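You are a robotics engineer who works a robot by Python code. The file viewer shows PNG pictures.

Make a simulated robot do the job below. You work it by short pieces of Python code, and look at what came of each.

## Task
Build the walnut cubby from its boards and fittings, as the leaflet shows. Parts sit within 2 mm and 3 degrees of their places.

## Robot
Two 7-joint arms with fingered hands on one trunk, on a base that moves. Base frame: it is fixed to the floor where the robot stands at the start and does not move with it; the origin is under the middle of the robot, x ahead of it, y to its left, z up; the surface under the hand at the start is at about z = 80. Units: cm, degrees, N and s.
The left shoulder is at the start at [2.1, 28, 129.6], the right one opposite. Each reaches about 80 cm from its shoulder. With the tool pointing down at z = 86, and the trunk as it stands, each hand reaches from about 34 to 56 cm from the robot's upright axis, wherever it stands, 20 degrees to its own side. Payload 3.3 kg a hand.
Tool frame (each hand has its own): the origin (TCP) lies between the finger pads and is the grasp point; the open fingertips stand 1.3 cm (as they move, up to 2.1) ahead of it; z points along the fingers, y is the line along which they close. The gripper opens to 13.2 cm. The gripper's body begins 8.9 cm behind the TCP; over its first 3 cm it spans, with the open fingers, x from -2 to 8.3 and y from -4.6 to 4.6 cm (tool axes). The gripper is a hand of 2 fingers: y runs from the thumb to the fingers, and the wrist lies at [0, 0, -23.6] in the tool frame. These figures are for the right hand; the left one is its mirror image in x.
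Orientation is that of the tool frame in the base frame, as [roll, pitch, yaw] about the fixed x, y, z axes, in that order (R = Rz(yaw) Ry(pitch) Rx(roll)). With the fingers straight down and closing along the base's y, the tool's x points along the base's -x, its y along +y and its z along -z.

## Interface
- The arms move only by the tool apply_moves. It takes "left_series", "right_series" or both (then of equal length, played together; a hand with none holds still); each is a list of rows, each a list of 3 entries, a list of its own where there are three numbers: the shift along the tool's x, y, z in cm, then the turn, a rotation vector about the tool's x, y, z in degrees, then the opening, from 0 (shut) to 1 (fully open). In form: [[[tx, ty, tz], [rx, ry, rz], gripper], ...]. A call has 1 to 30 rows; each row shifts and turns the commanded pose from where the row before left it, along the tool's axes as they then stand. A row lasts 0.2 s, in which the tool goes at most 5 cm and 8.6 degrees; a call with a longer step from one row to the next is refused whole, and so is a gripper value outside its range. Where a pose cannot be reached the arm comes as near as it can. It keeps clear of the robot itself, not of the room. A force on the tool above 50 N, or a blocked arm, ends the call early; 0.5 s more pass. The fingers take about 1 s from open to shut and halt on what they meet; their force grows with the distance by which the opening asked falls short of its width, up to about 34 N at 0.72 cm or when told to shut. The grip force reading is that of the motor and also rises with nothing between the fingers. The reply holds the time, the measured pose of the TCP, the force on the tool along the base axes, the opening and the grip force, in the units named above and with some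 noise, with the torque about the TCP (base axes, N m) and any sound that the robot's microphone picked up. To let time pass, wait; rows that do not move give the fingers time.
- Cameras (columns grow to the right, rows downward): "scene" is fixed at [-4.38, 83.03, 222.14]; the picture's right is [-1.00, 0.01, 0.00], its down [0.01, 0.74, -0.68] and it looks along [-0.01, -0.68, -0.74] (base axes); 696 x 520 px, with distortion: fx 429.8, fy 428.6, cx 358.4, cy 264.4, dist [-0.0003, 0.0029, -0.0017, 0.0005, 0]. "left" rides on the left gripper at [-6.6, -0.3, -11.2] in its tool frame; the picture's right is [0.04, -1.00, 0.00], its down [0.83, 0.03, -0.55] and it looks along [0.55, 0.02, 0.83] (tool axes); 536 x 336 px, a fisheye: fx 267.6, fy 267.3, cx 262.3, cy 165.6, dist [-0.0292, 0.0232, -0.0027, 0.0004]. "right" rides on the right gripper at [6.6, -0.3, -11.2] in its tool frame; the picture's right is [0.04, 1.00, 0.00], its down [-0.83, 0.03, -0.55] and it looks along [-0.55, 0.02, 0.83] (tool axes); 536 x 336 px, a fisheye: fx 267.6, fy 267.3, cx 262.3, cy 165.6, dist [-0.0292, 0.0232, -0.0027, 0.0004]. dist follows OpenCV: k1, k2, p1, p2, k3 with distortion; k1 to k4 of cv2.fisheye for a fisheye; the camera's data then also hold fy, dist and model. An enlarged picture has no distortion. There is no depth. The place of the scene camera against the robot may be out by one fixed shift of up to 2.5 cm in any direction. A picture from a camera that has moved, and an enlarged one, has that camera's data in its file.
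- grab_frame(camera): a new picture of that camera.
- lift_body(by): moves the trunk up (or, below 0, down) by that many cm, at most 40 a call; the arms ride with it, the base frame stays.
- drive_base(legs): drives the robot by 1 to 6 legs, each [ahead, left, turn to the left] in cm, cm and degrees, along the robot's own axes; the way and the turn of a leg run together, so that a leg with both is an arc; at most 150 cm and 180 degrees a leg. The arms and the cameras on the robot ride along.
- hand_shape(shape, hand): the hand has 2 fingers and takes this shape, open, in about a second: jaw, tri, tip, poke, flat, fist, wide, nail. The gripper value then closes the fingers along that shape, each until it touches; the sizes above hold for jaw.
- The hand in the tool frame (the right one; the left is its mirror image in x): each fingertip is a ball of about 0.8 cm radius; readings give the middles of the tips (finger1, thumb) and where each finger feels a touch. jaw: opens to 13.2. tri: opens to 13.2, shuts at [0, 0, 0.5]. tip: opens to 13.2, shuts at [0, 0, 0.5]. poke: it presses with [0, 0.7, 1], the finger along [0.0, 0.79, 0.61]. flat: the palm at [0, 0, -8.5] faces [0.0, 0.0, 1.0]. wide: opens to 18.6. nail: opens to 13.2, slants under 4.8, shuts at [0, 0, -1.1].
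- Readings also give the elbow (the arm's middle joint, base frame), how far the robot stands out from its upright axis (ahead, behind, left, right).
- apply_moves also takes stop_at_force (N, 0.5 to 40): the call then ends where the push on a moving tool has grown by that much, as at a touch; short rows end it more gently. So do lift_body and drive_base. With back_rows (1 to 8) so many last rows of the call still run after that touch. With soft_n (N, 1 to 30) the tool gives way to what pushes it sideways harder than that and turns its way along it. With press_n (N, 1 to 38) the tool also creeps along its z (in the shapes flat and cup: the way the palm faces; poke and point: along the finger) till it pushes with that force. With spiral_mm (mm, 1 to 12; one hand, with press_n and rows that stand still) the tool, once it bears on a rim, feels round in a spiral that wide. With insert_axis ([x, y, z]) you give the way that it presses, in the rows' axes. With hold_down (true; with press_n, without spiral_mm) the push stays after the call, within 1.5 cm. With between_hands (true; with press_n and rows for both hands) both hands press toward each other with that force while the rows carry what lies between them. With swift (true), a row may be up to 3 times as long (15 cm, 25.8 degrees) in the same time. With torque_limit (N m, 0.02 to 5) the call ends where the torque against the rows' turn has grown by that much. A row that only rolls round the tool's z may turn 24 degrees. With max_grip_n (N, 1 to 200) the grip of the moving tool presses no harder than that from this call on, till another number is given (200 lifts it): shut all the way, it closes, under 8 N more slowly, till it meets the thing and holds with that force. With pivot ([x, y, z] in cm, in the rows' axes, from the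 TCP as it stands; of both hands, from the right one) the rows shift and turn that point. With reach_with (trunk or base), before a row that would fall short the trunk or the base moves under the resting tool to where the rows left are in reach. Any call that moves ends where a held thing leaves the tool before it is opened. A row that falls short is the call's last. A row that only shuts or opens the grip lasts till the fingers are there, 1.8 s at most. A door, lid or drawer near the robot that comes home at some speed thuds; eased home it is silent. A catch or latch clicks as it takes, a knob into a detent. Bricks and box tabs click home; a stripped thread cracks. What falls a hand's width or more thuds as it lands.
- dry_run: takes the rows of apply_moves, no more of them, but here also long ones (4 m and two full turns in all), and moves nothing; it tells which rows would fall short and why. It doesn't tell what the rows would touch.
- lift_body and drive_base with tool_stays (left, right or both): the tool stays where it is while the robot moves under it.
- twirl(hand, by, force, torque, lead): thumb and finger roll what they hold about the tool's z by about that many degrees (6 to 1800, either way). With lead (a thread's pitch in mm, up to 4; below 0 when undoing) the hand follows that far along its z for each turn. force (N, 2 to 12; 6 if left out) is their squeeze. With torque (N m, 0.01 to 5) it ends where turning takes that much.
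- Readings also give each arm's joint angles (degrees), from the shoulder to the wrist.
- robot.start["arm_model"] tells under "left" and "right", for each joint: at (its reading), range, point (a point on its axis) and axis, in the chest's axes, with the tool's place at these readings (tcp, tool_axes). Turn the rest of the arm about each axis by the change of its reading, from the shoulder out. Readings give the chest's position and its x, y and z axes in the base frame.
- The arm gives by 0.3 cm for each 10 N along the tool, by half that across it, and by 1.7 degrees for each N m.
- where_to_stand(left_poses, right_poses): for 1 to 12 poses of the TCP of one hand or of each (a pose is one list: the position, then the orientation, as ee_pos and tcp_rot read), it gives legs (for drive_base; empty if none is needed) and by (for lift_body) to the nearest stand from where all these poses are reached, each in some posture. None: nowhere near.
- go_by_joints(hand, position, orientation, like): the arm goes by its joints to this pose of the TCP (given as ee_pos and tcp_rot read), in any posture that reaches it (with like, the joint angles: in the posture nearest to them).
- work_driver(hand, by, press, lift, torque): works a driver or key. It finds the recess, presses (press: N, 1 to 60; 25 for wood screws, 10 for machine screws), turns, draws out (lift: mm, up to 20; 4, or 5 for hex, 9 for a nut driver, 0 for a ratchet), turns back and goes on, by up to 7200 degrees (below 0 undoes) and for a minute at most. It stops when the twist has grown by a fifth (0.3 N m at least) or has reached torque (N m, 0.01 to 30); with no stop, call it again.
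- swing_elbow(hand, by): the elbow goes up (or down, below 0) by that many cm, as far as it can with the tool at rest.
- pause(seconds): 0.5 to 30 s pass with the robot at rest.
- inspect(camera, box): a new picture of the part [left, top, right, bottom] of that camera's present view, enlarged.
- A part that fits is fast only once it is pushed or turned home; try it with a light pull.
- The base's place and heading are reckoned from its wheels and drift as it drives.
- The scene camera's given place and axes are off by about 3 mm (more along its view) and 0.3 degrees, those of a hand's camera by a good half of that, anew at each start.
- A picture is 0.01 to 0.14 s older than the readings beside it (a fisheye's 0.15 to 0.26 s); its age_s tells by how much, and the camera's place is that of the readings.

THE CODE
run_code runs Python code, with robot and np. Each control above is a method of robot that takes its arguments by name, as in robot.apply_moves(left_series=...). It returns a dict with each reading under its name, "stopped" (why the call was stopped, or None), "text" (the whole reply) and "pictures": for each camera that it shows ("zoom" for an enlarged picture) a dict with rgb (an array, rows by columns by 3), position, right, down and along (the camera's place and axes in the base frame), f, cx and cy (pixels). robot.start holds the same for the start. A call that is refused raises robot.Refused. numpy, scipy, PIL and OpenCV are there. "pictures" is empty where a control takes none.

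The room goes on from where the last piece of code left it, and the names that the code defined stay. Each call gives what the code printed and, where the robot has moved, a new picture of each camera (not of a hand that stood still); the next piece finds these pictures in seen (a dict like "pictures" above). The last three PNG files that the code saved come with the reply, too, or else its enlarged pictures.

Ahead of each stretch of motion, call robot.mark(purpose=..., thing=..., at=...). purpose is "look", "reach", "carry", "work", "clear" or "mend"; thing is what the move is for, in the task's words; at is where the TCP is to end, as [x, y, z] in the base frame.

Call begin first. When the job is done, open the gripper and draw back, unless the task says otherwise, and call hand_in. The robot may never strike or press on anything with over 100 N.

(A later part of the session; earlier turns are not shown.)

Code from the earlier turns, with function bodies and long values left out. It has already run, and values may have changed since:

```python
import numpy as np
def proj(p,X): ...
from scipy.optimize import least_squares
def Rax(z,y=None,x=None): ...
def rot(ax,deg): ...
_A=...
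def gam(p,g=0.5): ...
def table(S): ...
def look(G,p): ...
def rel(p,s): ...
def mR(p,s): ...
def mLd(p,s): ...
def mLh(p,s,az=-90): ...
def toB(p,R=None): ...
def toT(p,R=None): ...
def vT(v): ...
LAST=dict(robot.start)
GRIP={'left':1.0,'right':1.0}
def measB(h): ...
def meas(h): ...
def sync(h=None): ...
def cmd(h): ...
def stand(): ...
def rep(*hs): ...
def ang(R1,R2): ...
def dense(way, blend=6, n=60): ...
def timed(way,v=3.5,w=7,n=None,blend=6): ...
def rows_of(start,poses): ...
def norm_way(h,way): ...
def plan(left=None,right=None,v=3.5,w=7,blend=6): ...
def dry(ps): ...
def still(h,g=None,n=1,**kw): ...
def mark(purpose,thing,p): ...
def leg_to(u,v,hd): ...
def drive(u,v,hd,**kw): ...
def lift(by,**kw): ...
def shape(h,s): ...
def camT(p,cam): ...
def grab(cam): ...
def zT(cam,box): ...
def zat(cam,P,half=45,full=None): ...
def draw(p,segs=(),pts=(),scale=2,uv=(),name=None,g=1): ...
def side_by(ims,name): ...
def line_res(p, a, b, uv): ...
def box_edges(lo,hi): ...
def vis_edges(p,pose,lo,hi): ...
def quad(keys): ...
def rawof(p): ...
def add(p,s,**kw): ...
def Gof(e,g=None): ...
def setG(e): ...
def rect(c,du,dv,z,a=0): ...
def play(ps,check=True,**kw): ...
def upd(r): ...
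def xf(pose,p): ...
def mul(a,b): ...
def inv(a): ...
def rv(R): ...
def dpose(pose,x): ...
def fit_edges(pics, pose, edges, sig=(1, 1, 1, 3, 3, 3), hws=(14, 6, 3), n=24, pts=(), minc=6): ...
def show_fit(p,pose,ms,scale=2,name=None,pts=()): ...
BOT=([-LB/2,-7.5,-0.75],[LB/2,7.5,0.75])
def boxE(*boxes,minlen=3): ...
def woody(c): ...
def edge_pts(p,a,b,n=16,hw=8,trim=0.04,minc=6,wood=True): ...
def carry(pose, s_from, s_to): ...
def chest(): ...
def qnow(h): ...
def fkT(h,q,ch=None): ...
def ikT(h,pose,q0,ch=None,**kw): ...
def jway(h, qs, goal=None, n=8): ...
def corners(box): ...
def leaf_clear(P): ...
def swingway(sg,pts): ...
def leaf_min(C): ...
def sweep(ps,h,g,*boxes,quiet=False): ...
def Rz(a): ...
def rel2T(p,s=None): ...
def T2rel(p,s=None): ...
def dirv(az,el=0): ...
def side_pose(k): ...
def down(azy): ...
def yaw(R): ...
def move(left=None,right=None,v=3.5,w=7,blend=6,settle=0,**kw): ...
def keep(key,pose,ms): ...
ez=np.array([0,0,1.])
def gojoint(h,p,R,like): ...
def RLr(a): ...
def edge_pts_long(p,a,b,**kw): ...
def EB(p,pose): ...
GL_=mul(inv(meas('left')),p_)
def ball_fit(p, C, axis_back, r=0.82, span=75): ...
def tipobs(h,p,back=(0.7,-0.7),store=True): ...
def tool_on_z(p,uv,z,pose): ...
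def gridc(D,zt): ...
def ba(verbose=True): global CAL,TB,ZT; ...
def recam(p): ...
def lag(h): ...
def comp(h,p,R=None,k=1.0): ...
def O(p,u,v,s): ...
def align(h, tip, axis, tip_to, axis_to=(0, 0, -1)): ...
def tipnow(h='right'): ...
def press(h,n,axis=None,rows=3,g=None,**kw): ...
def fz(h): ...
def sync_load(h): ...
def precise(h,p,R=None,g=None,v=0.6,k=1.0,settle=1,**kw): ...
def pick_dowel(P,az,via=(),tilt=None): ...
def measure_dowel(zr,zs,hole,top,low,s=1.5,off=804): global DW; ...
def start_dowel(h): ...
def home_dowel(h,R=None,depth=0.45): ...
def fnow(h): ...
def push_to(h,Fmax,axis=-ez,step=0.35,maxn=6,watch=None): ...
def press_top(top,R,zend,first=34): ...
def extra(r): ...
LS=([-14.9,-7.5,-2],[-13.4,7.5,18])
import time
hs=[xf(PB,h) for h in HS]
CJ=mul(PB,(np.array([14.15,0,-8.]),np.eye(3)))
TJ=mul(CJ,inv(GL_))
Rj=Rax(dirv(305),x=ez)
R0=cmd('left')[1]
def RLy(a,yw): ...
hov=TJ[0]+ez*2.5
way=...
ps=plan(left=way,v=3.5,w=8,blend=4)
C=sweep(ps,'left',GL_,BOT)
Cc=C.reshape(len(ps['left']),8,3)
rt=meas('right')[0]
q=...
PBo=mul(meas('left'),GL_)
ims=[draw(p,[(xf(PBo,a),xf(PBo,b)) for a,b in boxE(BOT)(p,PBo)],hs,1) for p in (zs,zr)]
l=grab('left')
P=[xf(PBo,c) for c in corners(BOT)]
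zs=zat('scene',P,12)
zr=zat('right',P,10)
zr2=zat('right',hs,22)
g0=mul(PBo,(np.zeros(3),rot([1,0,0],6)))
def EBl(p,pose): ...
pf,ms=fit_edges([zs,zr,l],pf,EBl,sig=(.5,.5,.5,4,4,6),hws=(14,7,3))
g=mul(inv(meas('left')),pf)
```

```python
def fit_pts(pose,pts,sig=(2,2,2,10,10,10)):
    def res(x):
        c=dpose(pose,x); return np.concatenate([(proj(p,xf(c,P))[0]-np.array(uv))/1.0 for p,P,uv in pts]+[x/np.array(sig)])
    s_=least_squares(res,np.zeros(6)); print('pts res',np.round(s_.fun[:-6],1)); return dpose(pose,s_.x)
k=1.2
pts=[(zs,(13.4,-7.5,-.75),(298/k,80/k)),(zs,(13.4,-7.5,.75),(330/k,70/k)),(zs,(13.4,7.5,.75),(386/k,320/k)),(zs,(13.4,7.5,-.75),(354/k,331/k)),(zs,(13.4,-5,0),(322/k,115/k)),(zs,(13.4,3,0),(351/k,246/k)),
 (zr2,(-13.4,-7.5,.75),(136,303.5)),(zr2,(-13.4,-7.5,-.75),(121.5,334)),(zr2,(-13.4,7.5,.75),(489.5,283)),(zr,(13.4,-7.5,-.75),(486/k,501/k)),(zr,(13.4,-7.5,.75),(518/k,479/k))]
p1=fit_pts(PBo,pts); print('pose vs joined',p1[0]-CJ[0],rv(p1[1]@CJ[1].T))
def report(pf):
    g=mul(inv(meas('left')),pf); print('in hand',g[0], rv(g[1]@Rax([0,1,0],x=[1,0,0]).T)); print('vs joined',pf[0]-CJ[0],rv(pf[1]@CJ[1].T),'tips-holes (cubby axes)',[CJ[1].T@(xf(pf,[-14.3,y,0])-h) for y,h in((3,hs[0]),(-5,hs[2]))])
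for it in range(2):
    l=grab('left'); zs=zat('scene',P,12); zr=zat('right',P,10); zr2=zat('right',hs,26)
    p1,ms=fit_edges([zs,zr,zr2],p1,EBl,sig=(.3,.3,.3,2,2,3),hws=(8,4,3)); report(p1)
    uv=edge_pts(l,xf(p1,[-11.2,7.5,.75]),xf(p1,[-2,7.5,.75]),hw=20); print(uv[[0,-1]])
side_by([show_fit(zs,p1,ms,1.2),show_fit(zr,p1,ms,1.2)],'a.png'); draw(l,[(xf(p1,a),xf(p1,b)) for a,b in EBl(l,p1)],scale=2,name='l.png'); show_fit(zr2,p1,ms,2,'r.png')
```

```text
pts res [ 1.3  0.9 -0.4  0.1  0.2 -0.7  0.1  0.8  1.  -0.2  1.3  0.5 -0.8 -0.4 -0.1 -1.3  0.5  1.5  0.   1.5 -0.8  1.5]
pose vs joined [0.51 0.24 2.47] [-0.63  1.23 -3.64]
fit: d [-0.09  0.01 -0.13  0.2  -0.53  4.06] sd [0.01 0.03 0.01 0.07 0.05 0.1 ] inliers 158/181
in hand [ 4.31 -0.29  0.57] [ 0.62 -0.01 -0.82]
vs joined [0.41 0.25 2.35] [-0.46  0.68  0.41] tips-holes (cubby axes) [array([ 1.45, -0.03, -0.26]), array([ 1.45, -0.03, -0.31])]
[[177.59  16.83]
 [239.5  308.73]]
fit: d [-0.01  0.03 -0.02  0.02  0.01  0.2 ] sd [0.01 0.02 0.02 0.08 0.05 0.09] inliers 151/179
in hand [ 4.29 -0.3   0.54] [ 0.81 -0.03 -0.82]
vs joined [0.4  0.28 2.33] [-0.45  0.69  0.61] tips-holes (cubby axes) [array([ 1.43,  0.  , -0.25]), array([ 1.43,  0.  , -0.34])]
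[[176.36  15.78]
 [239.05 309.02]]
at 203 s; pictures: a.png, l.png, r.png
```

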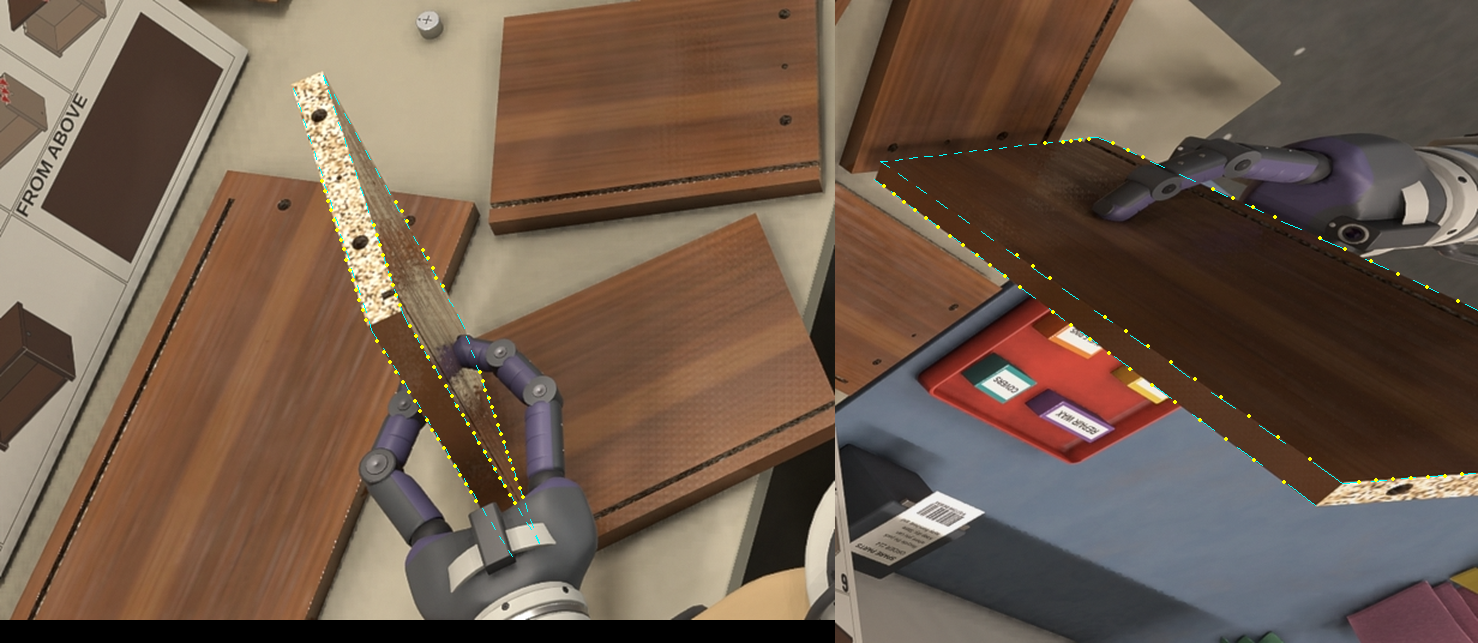

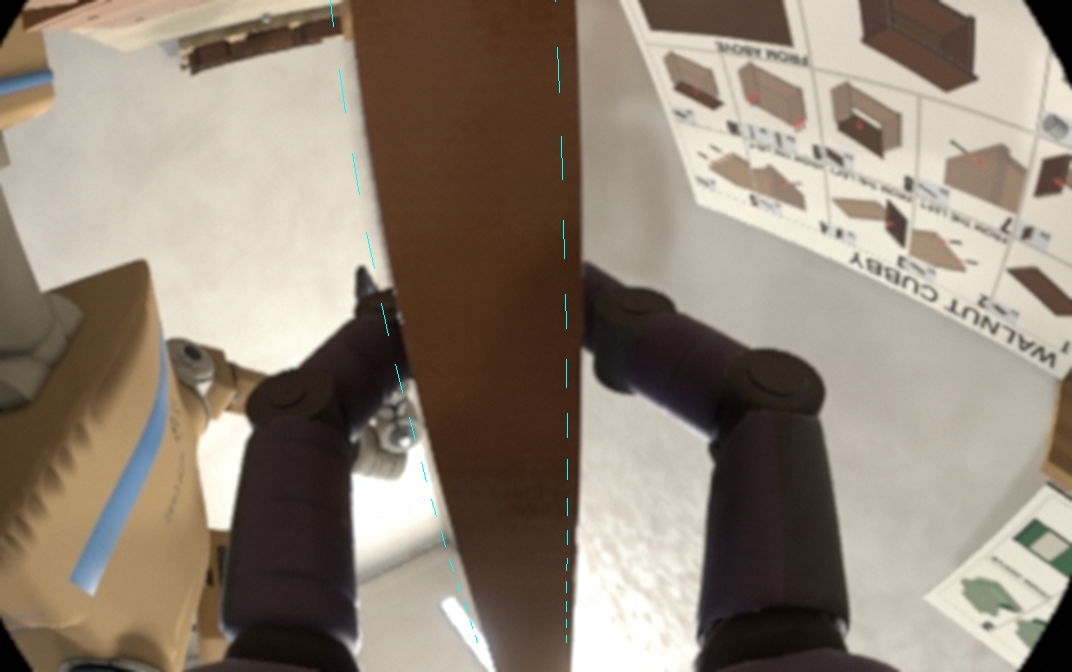

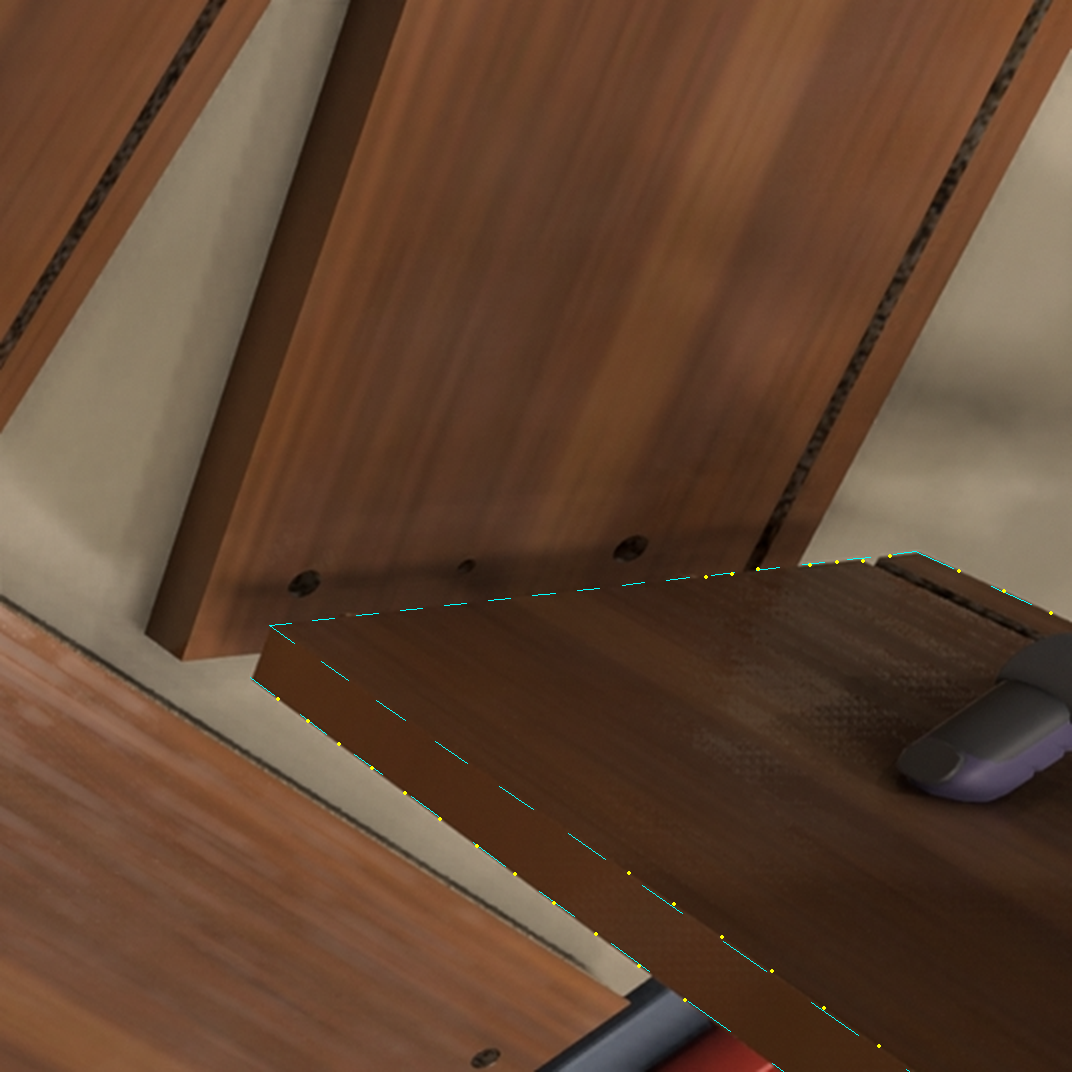

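```python
def EB2(p,pose):
    if p['cam']=='left': return [(np.array([-11.2,7.5,s]),np.array([-2.,7.5,s])) for s in(-0.75,0.75)]
    return boxE(BOT)(p,pose)
def track(p1,hws=(8,4,3),show=False):
    P=[xf(p1,c) for c in corners(BOT)]
    l=grab('left'); zs=zat('scene',P,12); zr=zat('right',P,10); zr2=zat('right',hs,26)
    p1,ms=fit_edges([zs,zr,zr2],p1,EB2,sig=(.3,.3,.3,2,2,3),hws=hws); report(p1)
    uv=edge_pts(l,xf(p1,[-11.2,7.5,.75]),xf(p1,[-2,7.5,.75]),hw=20); print('left cam',uv[[0,-1]].ravel(), proj(l,xf(p1,[-10.8,7.5,.75])))
    if show: side_by([show_fit(zs,p1,ms,1.0),show_fit(zr,p1,ms,1.0),show_fit(zr2,p1,ms,1.0)],'a.png')
    return p1
p1=track(p1); time.sleep(1.5); p1=track(p1,show=True)
```

```text
fit: d [-0.    0.01 -0.01 -0.01  0.01  0.06] sd [0.01 0.02 0.02 0.08 0.05 0.07] inliers 148/180
in hand [ 4.28 -0.3   0.53] [ 0.87 -0.02 -0.83]
vs joined [0.4  0.29 2.32] [-0.46  0.7   0.66] tips-holes (cubby axes) [array([ 1.42,  0.01, -0.25]), array([ 1.42,  0.01, -0.34])]
left cam [176.24  15.24 241.   316.05] [[166.85  18.63]]
fit: d [ 0.   -0.01  0.01  0.03 -0.   -0.01] sd [0.01 0.02 0.02 0.07 0.05 0.08] inliers 152/183
in hand [ 4.29 -0.3   0.54] [ 0.86 -0.05 -0.81]
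vs joined [0.4  0.28 2.33] [-0.43  0.7   0.65] tips-holes (cubby axes) [array([ 1.43,  0.01, -0.25]), array([ 1.43,  0.01, -0.34])]
left cam [176.29  16.04 240.95 316.03] [[167.13  19.4 ]]
at 209 s; pictures: a.png
```

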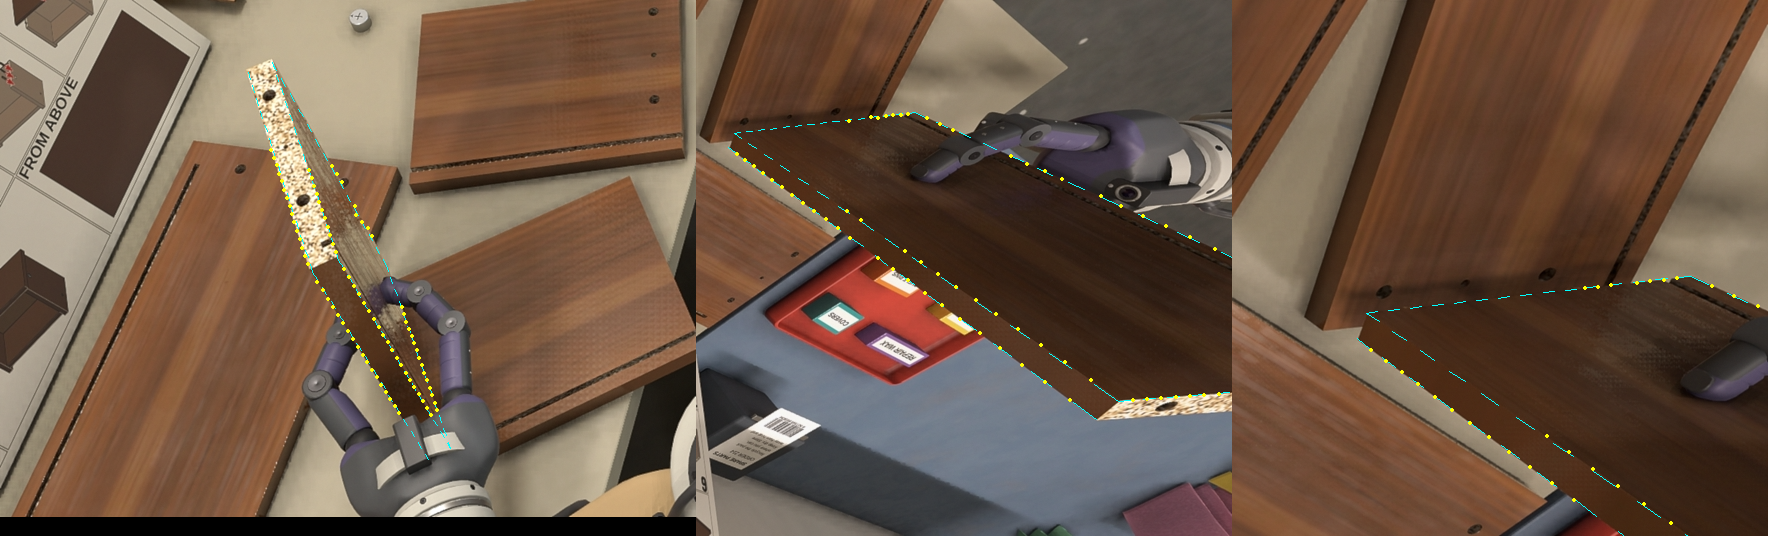

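```python
def place_cmd(h,cur,goal):
    return mul(mul(goal,inv(cur)),cmd(h))
goal=(CJ[0]+ez*1.2,CJ[1]); c=place_cmd('left',p1,goal); g1=mul(inv(meas('left')),p1)
mark('carry','bottom board onto the left side',c[0])
move(left=[c],v=0.4,w=1,settle=2); rep('left')
p1=track(mul(meas('left'),g1),show=True)
```

```text
L p [39.93 25.92 91.92] z [0.561, -0.828, 0.001] y [-0.828, -0.561, -0.019] | lag [ 0.27 -0.15  0.04] [ 0.2 -0.2 -0.2] | F [-0.  -0.7 -3.7] M [ 0.06  0.02 -0.01] open 1.1 grip 34.1 q [ 24  55 -58  62 -16  72 -59]
t 210.9 stand [ 10.94 -11.96  15.12 127.28] stopped None
fit: d [-0.12  0.02 -0.12  0.02  0.12  0.16] sd [0.01 0.02 0.01 0.07 0.05 0.08] inliers 188/216
in hand [ 4.17 -0.21  0.46] [ 1.01 -0.13 -0.9 ]
vs joined [ 0.03 -0.09  1.17] [ 0.18 -0.12  0.21] tips-holes (cubby axes) [array([ 0.27, -0.08, -0.01]), array([ 0.26, -0.08, -0.04])]
left cam [175.8   18.34 241.86 318.59] [[178.52  20.26]]
at 212 s; pictures: scene, left, a.png
```

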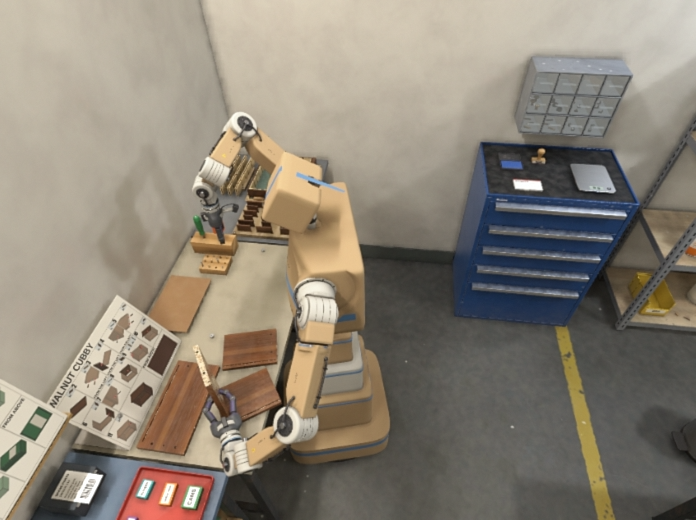

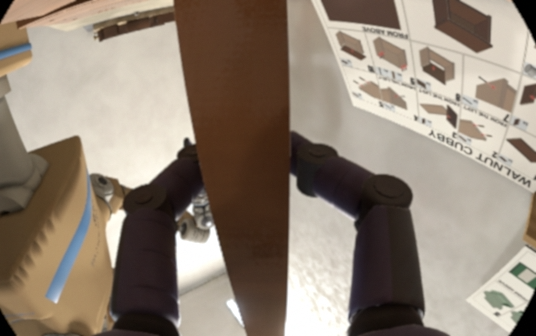

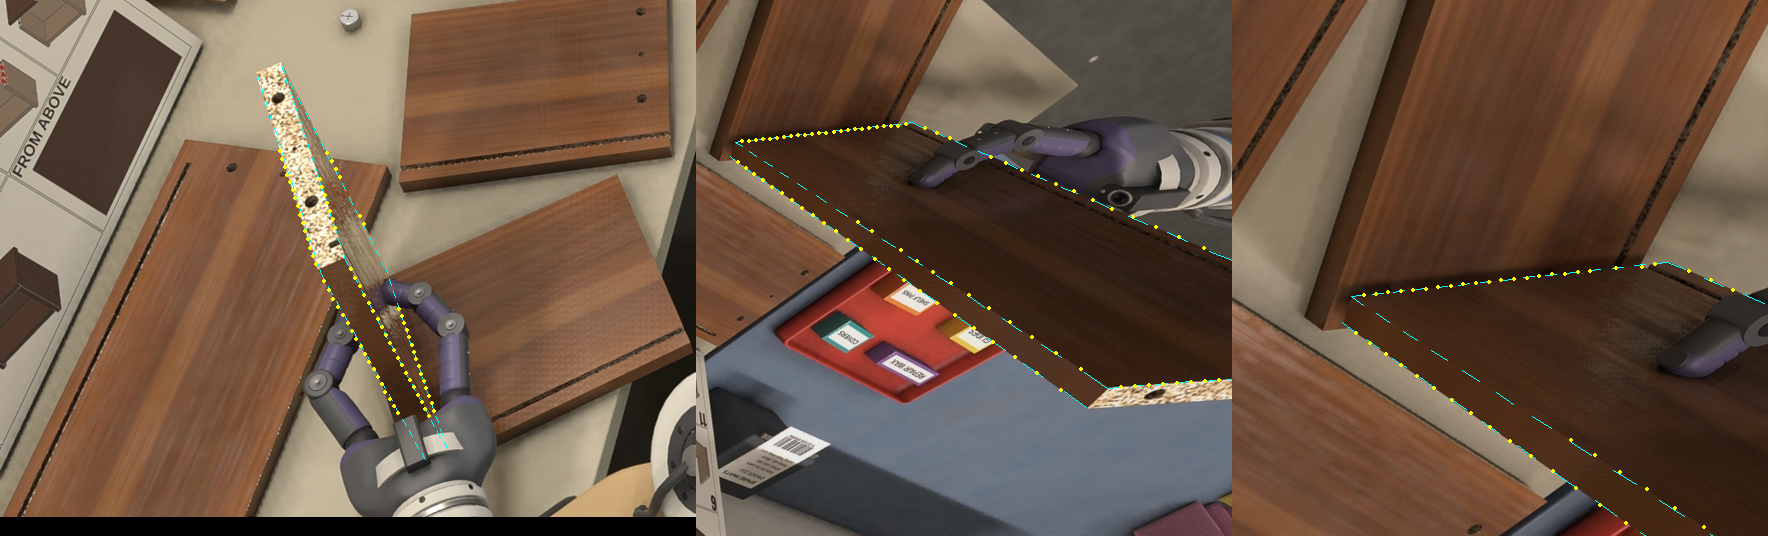

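```python
g1=mul(inv(meas('left')),p1)
p=cmd('left')[0]+CJ[1][:,1]*0.06
mark('work','left side joint',p-ez*1.2)
r_=move(left=[(p-ez*0.1,),(p-ez*1.2,)],v=0.2,blend=0.05,stop_at_force=16,settle=1); rep('left'); print(LAST.get('left_touch'))
p1=track(mul(meas('left'),g1),show=True)
```

```text
L p [39.88 26.05 91.01] z [0.559, -0.829, 0.006] y [-0.829, -0.559, -0.02] | lag [ 0.26 -0.06  0.33] [-0.1 -0.4 -0.3] | F [-0.6  0.9  6.6] M [-0.02  0.03 -0.02] open 1.11 grip 33.9 q [ 26  53 -60  58 -16  74 -60]
t 214.4 stand [ 10.94 -11.96  15.12 127.35] stopped None
[[-0.08, 0.76, 0.4], [0.01, -0.82, 0.4]]
fit: d [0.   0.03 0.12 0.03 0.49 0.12] sd [0.01 0.02 0.02 0.07 0.04 0.07] inliers 160/208
in hand [ 4.29 -0.23  0.44] [ 1.13 -0.44 -1.28]
vs joined [-0.03  0.08  0.38] [-0.02  0.16  0.23] tips-holes (cubby axes) [array([-0.52,  0.1 ,  0.02]), array([-0.53,  0.1 , -0.01])]
left cam [171.13  27.81 242.41 319.39] [[168.25  30.5 ]]
at 215 s; pictures: scene, left, a.png
```

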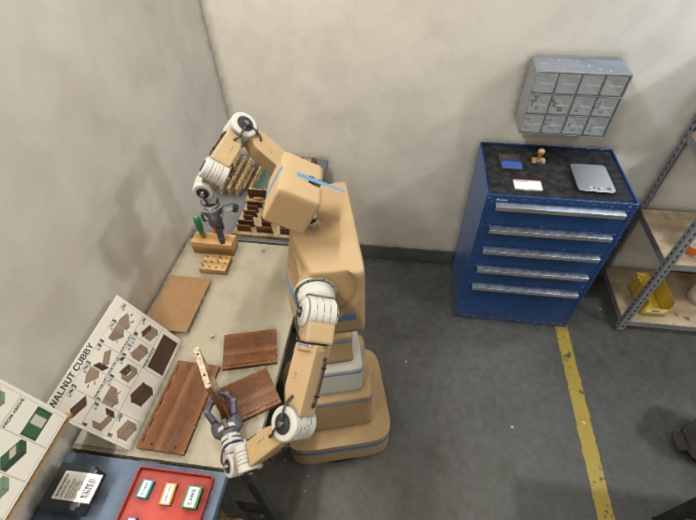

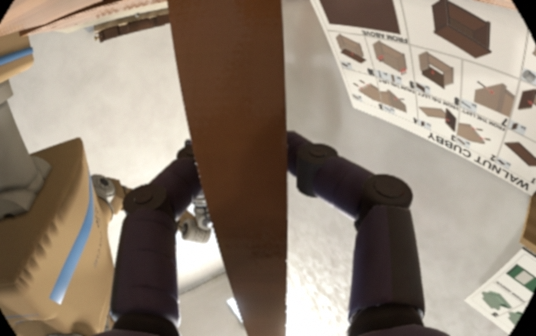

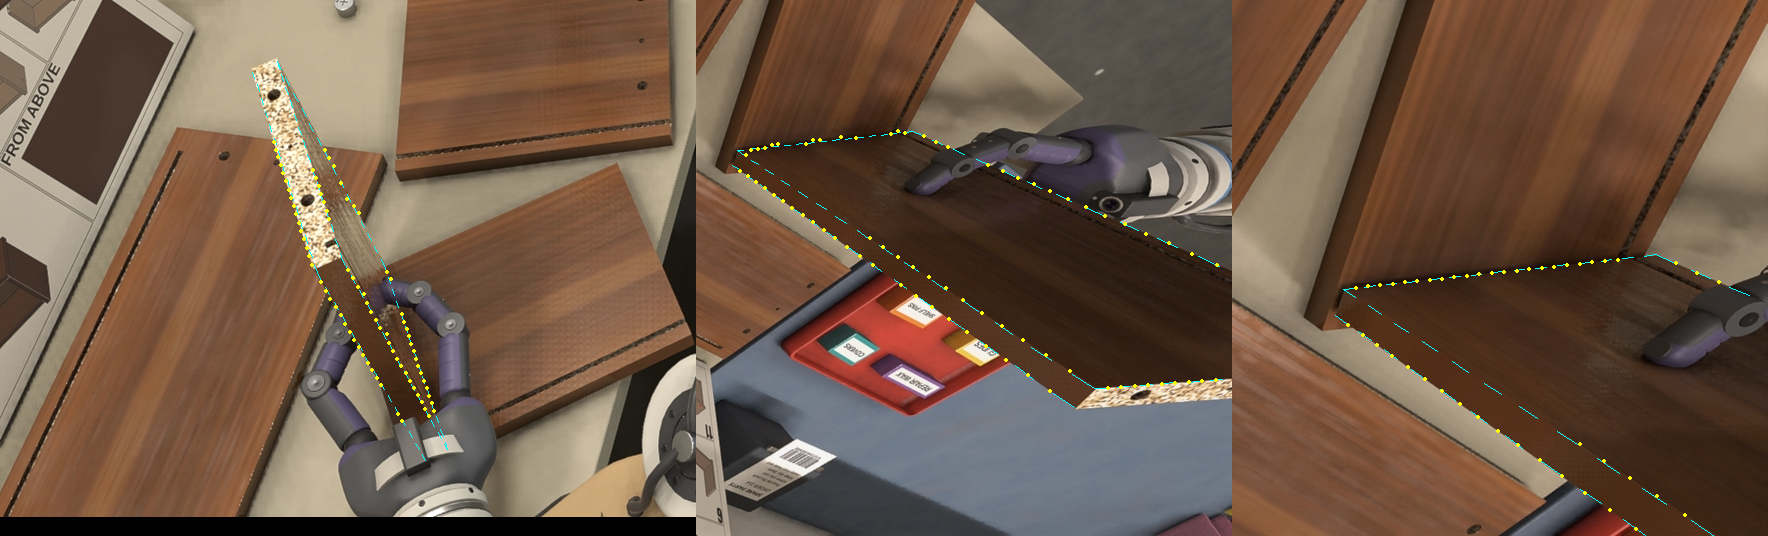

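```python
def push2(h,Fmax,axis=-ez,step=0.25,c=0.018,maxn=8,watch=None):
    axis=np.array(axis,float);F=-fnow(h)@axis
    for i in range(maxn):
        if F>Fmax-2: break
        d=min(step,c*(Fmax-F)+0.03);p,R=cmd(h);z0=meas(h)[0]@axis
        r=play({h:[(p+axis*d,R,GRIP[h])]*3},check=False);F=-fnow(h)@axis
        print('  step %.2f went %.2f'%(d,meas(h)[0]@axis-z0),meas(h)[0],'F',fnow(h),'M',vT(LAST[h+'_ft_torque']),LAST[h+'_opening'],LAST.get(h+'_touch'))
        if r['stopped'] or(watch and watch()): break
g1=mul(inv(meas('left')),p1); z0=meas('left')[0][2]
push2('left',34,step=0.3,maxn=4,watch=lambda:z0-meas('left')[0][2]>0.75)
p1=track(mul(meas('left'),g1),show=True)
```

```text
step 0.30 went 0.05 [39.85 26.08 90.96] F [-2.54  0.87 10.2 ] M [-0.04  0.02 -0.03] 1.11 [[-0.01, 0.82, 0.36], [-0.02, -0.74, 0.4]]
  step 0.30 went 0.04 [39.82 26.14 90.92] F [-2.7   0.55 16.1 ] M [-0.1  -0.   -0.04] 1.11 [[0.0, 0.91, 0.36], [0.0, -0.74, 0.41]]
  step 0.30 went 0.18 [39.77 26.22 90.74] F [-4.73  2.9  20.8 ] M [-0.09 -0.03 -0.01] 1.14 [[0.01, 0.74, 0.39], [0.02, -0.84, 0.38]]
  step 0.27 went 0.22 [39.85 26.16 90.52] F [-5.99  1.82 26.5 ] M [-0.12  0.01 -0.01] 1.14 [[0.01, 0.88, 0.39], [0.05, -0.69, 0.35]]
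fit: d [ 0.23 -0.27  0.35  0.15  0.84 -0.29] sd [0.01 0.02 0.02 0.08 0.04 0.05] inliers 193/210
in hand [ 4.63 -0.28  0.79] [ 0.83 -1.04 -1.89]
vs joined [ 0.1  -0.05  0.25] [-0.21  0.15  0.03] tips-holes (cubby axes) [array([-0.66, -0.12,  0.01]), array([-0.65, -0.12,  0.  ])]
left cam [169.15  62.85 241.01 319.55] [[177.99  63.42]]
at 222 s; pictures: scene, left, a.png
```

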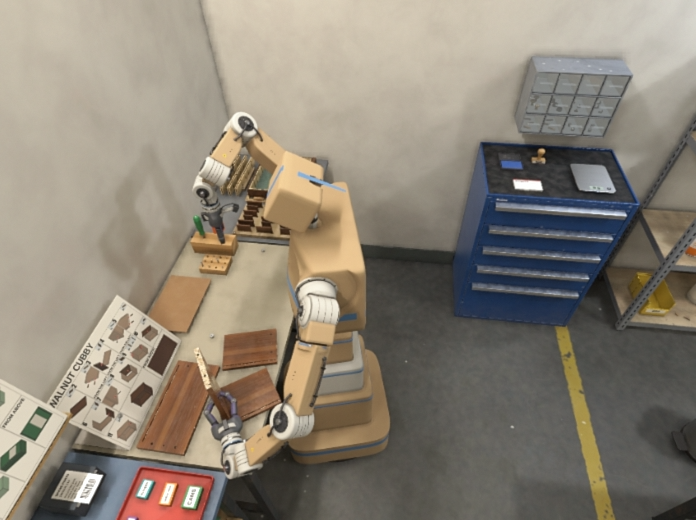

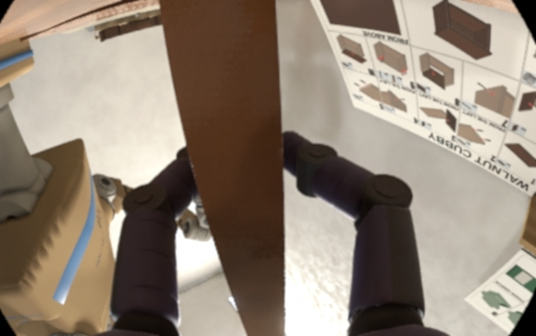

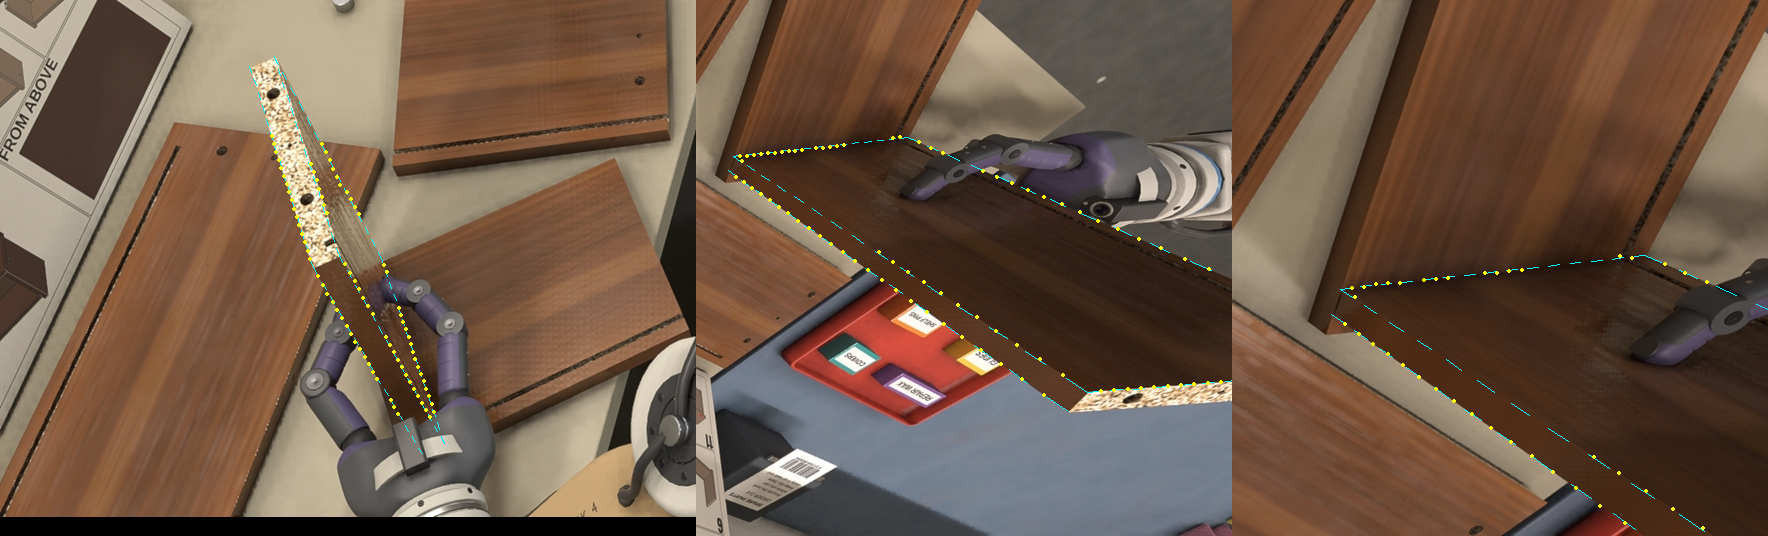

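```python
g1=mul(inv(meas('left')),p1); p,R=cmd('left'); print('cmd',p,'meas',meas('left')[0])
r_=play({'left':[(p-ez*0.25*k,R,0.) for k in(1,2,3,4)]+[(p-ez*1.0,R,0.)]},check=False,stop_at_force=17); rep('left'); print(LAST.get('left_touch'))
m=meas('left'); c=cmd('left'); tgt=m[0]+ez*0.05+np.array([0.1,-0.05,0])
move(left=[(tgt,Rz(-0.3)@Rax(dirv(304.3),x=ez)@rot([0,0,1],1.2))],v=0.8,w=1,settle=1); rep('left')
p1=track(p1,show=True)
```

```text
cmd [39.63 26.12 89.51] meas [39.85 26.16 90.52]
L p [39.98 26.05 89.72] z [0.556, -0.831, 0.021] y [-0.83, -0.557, -0.028] | lag [ 0.36 -0.06  1.21] [-0.5 -1.3 -0.5] | F [-3.9  1.8 30.2] M [-0.12 -0.02  0.  ] open 1.12 grip 33.7 q [ 28  49 -64  50 -14  79 -61]
t 224.7 stand [ 10.94 -11.96  15.12 127.2 ] stopped None
[[-0.05, 0.89, 0.46], [0.0, -0.68, 0.35]]
L p [40.38 26.06 89.88] z [0.558, -0.83, 0.003] y [-0.83, -0.558, -0.024] | lag [0.29 0.05 0.11] [-0.  -0.3 -0.1] | F [-1.3  1.  -0.3] M [-0.03 -0.01  0.  ] open 1.13 grip 34.3 q [ 28  50 -63  53 -15  76 -60]
t 225.8 stand [ 10.94 -11.96  15.12 127.32] stopped None
fit: d [ 0.29  0.06 -0.23  0.16 -0.29 -0.34] sd [0.01 0.02 0.02 0.07 0.05 0.07] inliers 179/210
in hand [ 5.06 -0.17  0.46] [ 0.69 -0.08 -1.3 ]
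vs joined [0.4  0.01 0.02] [-0.05 -0.14 -0.32] tips-holes (cubby axes) [array([-0.89, -0.25, -0.37]), array([-0.87, -0.25, -0.32])]
left cam [174.82  68.77 243.34 327.83] [[178.7   70.32]]
at 227 s; pictures: scene, left, a.png
```

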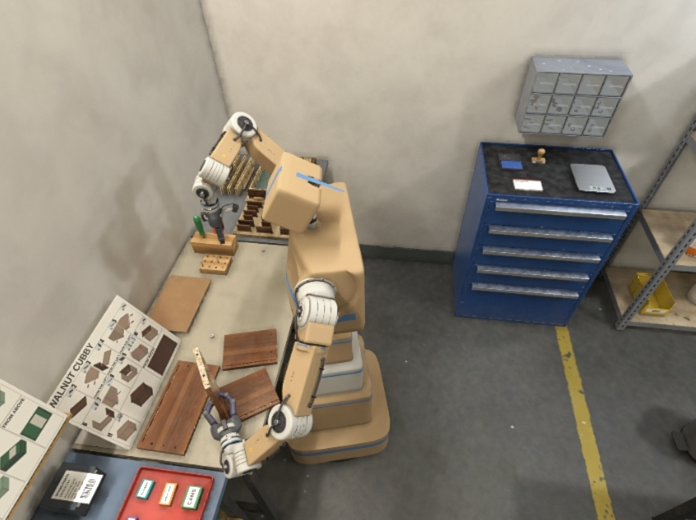

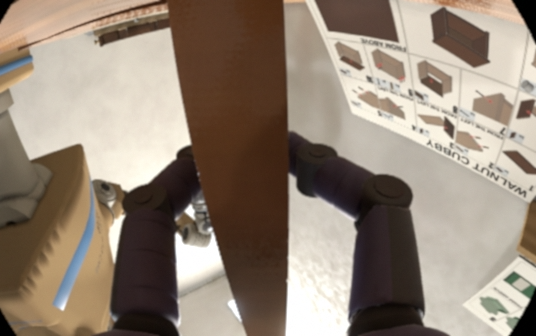

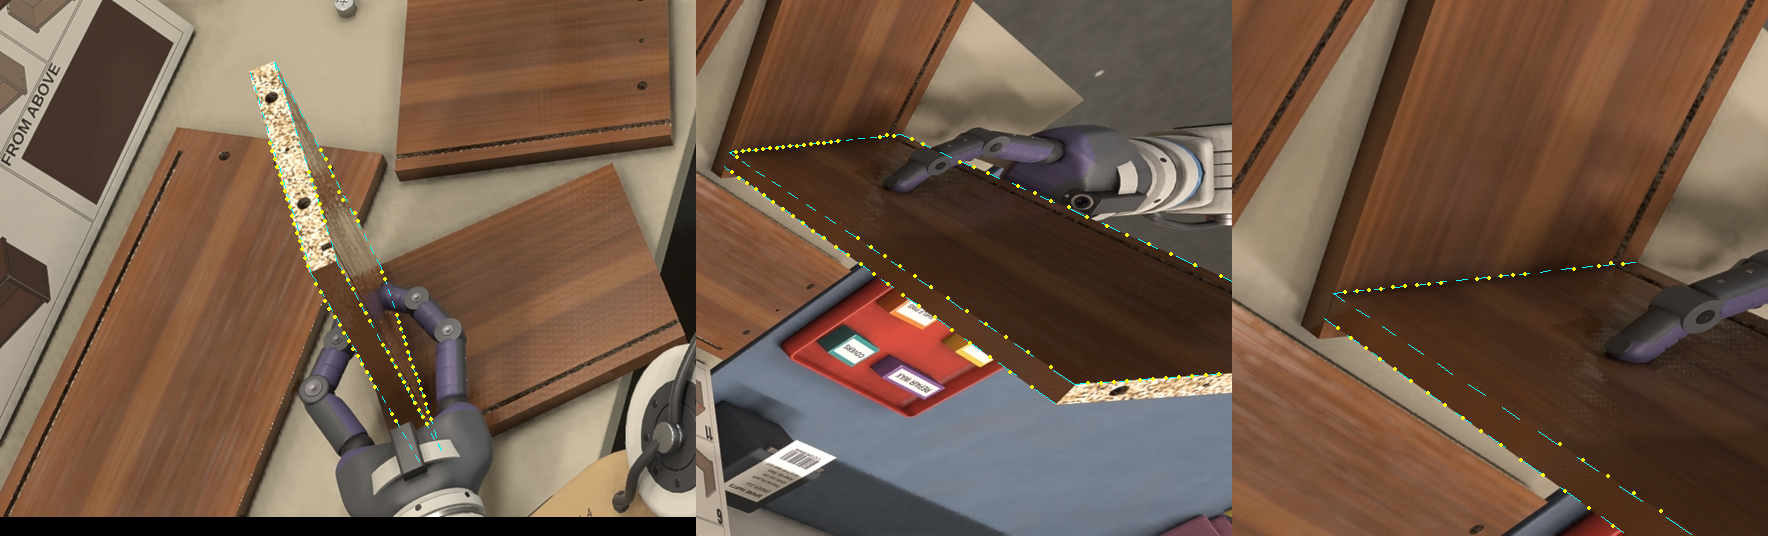

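```python
z1=zat('right',[xf(p1,[-13.4,-7.5,0])],9); z2=zat('right',[xf(p1,[-13.4,6,0.75])],12)
side_by([draw(z1,scale=1.4,g=0.55),draw(z2,scale=1.4,g=0.55)],'a.png')
zs=zat('scene',[xf(p1,c) for c in corners(LS)],8); zr=zat('right',[xf(p1,c) for c in corners(LS)],8)
side_by([draw(p,[(xf(p1,a),xf(p1,b)) for a,b in boxE(LS)(p,p1)],scale=1.3) for p in(zs,zr)],'b.png')
```

```text
at 231 s; pictures: a.png, b.png
```

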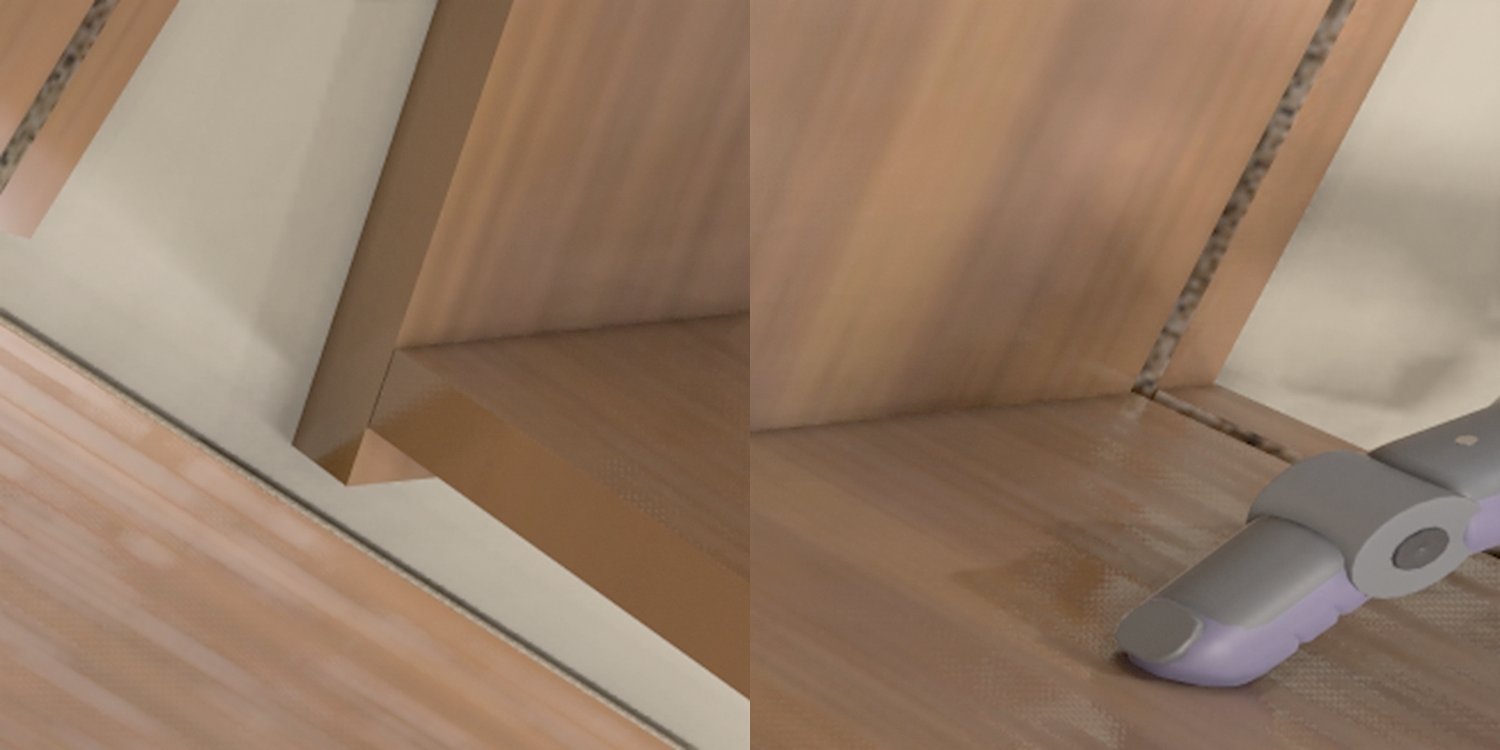

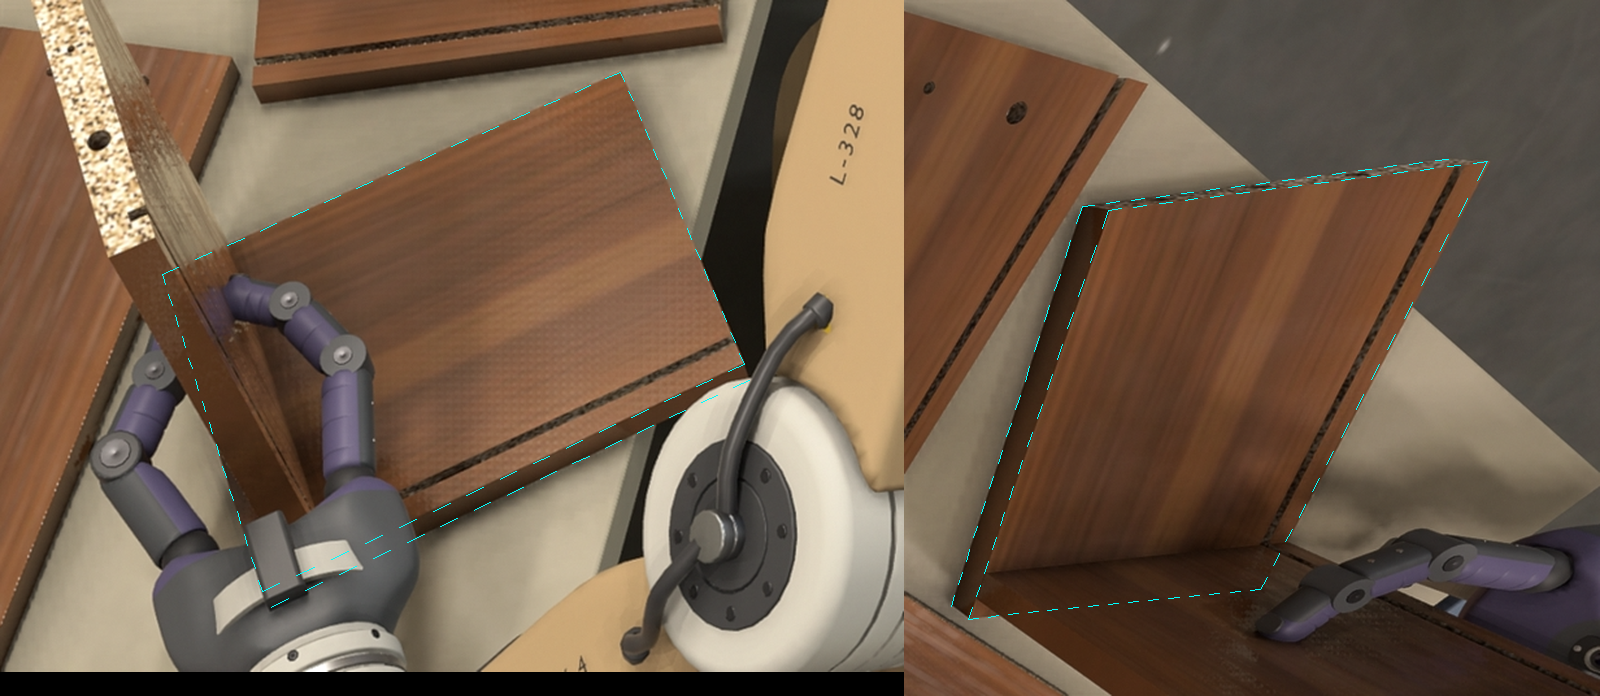

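```python
print(_A['left'][3].T,_A['right'][3].T)
GL_=mul(inv(meas('left')),p1); print(GL_)
DRV=np.array([65.3,-49.2,0]); Wa=rel2T([33,-13,98.5]); Sc=rel2T([33,-14.5,124])
q0=qnow('right')
for az in (0,45,90,115,150,180,210):
    out=[]
    q=q0
    for nm,p in(('drv',DRV+ez*94.3),('drv up',DRV+ez*107),('scr',np.array([61.26,-35.35,95.5])),('hi',np.array([56,-30,126])),('joint',Sc),('joint low',Sc-ez*4)):
        for t in np.linspace(0,1,4)[1:] if nm=='drv' else [1]:
            q,e,m=ikT('right',(p,down(115+(az-115)*t)),q)
        out.append('%s %s e%.1f m%d'%(nm,np.round(q).astype(int),e,m))
    print(az,*out,sep='\n   ')
zr=zat('right',[DRV+ez*87,DRV+ez*103,[73.9,-49.1,100]],12); zs=zat('scene',[DRV+ez*84,DRV+ez*103],8)
side_by([draw(zr,scale=1.3),draw(zs,scale=1.3)],'a.png')
```

```text
[[ -66.  -23. -147.    2.  -84. -115. -172.]
 [ 170.  147.  147.  144.   84.  115.  172.]] [[ -66.  -23. -147.    2.  -84. -115. -172.]
 [ 170.  147.  147.  144.   84.  115.  172.]]
(array([ 5.06, -0.17,  0.46]), array([[ 1.  ,  0.  ,  0.02],
       [-0.02,  0.01,  1.  ],
       [ 0.  , -1.  ,  0.01]]))
0
   drv [  97   50 -113   58  -77   13  114] e0.0 m7
   drv up [ 121   44 -133   59  -84   29  114] e0.0 m0
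   scr [ 100   42 -111   85  -76    9  147] e0.0 m8
   hi [ 152   16 -142   79  -84   61  143] e0.0 m0
   joint [ 145   13 -106   93  -84   52  172] e3.5 m0
   joint low [135  17 -98 100 -84  43 172] e6.4 m0
45
   drv [  98   50 -115   59  -75   14   70] e0.0 m8
   drv up [ 121   44 -133   59  -84   29   69] e0.0 m0
   scr [ 103   42 -116   85  -73   10  103] e0.0 m10
   hi [ 154   15 -144   80  -80   63  100] e0.0 m2
   joint [ 150   12 -115   96  -75   57  139] e0.0 m9
   joint low [ 144   15 -111  103  -73   49  146] e0.0 m10
90
   drv [  98   50 -115   59  -75   14   25] e0.0 m8
   drv up [ 121   44 -133   59  -84   29   24] e0.0 m0
   scr [ 103   42 -116   86  -73   11   59] e0.0 m11
   hi [ 154   15 -145   80  -80   63   55] e0.0 m2
   joint [ 152   12 -117   97  -72   58   95] e0.0 m12
   joint low [ 145   15 -113  103  -70   49  101] e0.0 m13
115
   drv [  98   50 -115   59  -75   14    0] e0.0 m8
   drv up [ 121   44 -133   59  -84   29   -1] e0.0 m0
   scr [ 103   42 -116   86  -73   11   34] e0.0 m11
   hi [ 154   15 -145   80  -80   63   30] e0.0 m2
   joint [ 152   12 -118   97  -71   58   70] e0.0 m12
   joint low [ 146   15 -114  103  -70   50   77] e0.0 m14
150
   drv [  98   49 -115   59  -75   14  -35] e0.0 m8
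   drv up [ 121   44 -133   59  -84   29  -36] e0.0 m0
   scr [ 103   42 -116   86  -73   11   -1] e0.0 m11
   hi [ 154   15 -145   80  -80   63   -5] e0.0 m2
   joint [ 152   12 -118   97  -71   58   35] e0.0 m12
   joint low [ 146   15 -114  103  -70   50   42] e0.0 m14
180
   drv [  98   49 -115   59  -75   14  -65] e0.0 m8
   drv up [ 121   44 -134   59  -84   29  -66] e0.0 m0
   scr [ 103   42 -116   86  -73   11  -31] e0.0 m11
   hi [ 154   15 -145   80  -80   63  -35] e0.0 m2
   joint [ 152   12 -118   97  -71   58    5] e0.0 m12
   joint low [ 146   15 -114  103  -70   50   12] e0.0 m14
210
   drv [  98   49 -116   59  -75   15  -94] e0.0 m9
   drv up [ 122   44 -134   59  -83   30  -96] e0.0 m0
   scr [ 103   42 -117   86  -72   11  -61] e0.0 m11
   hi [ 154   15 -145   80  -80   63  -65] e0.0 m2
   joint [ 152   12 -118   97  -71   58  -25] e0.0 m12
   joint low [ 146   15 -114  103  -70   50  -18] e0.0 m14
at 233 s; pictures: a.png
```

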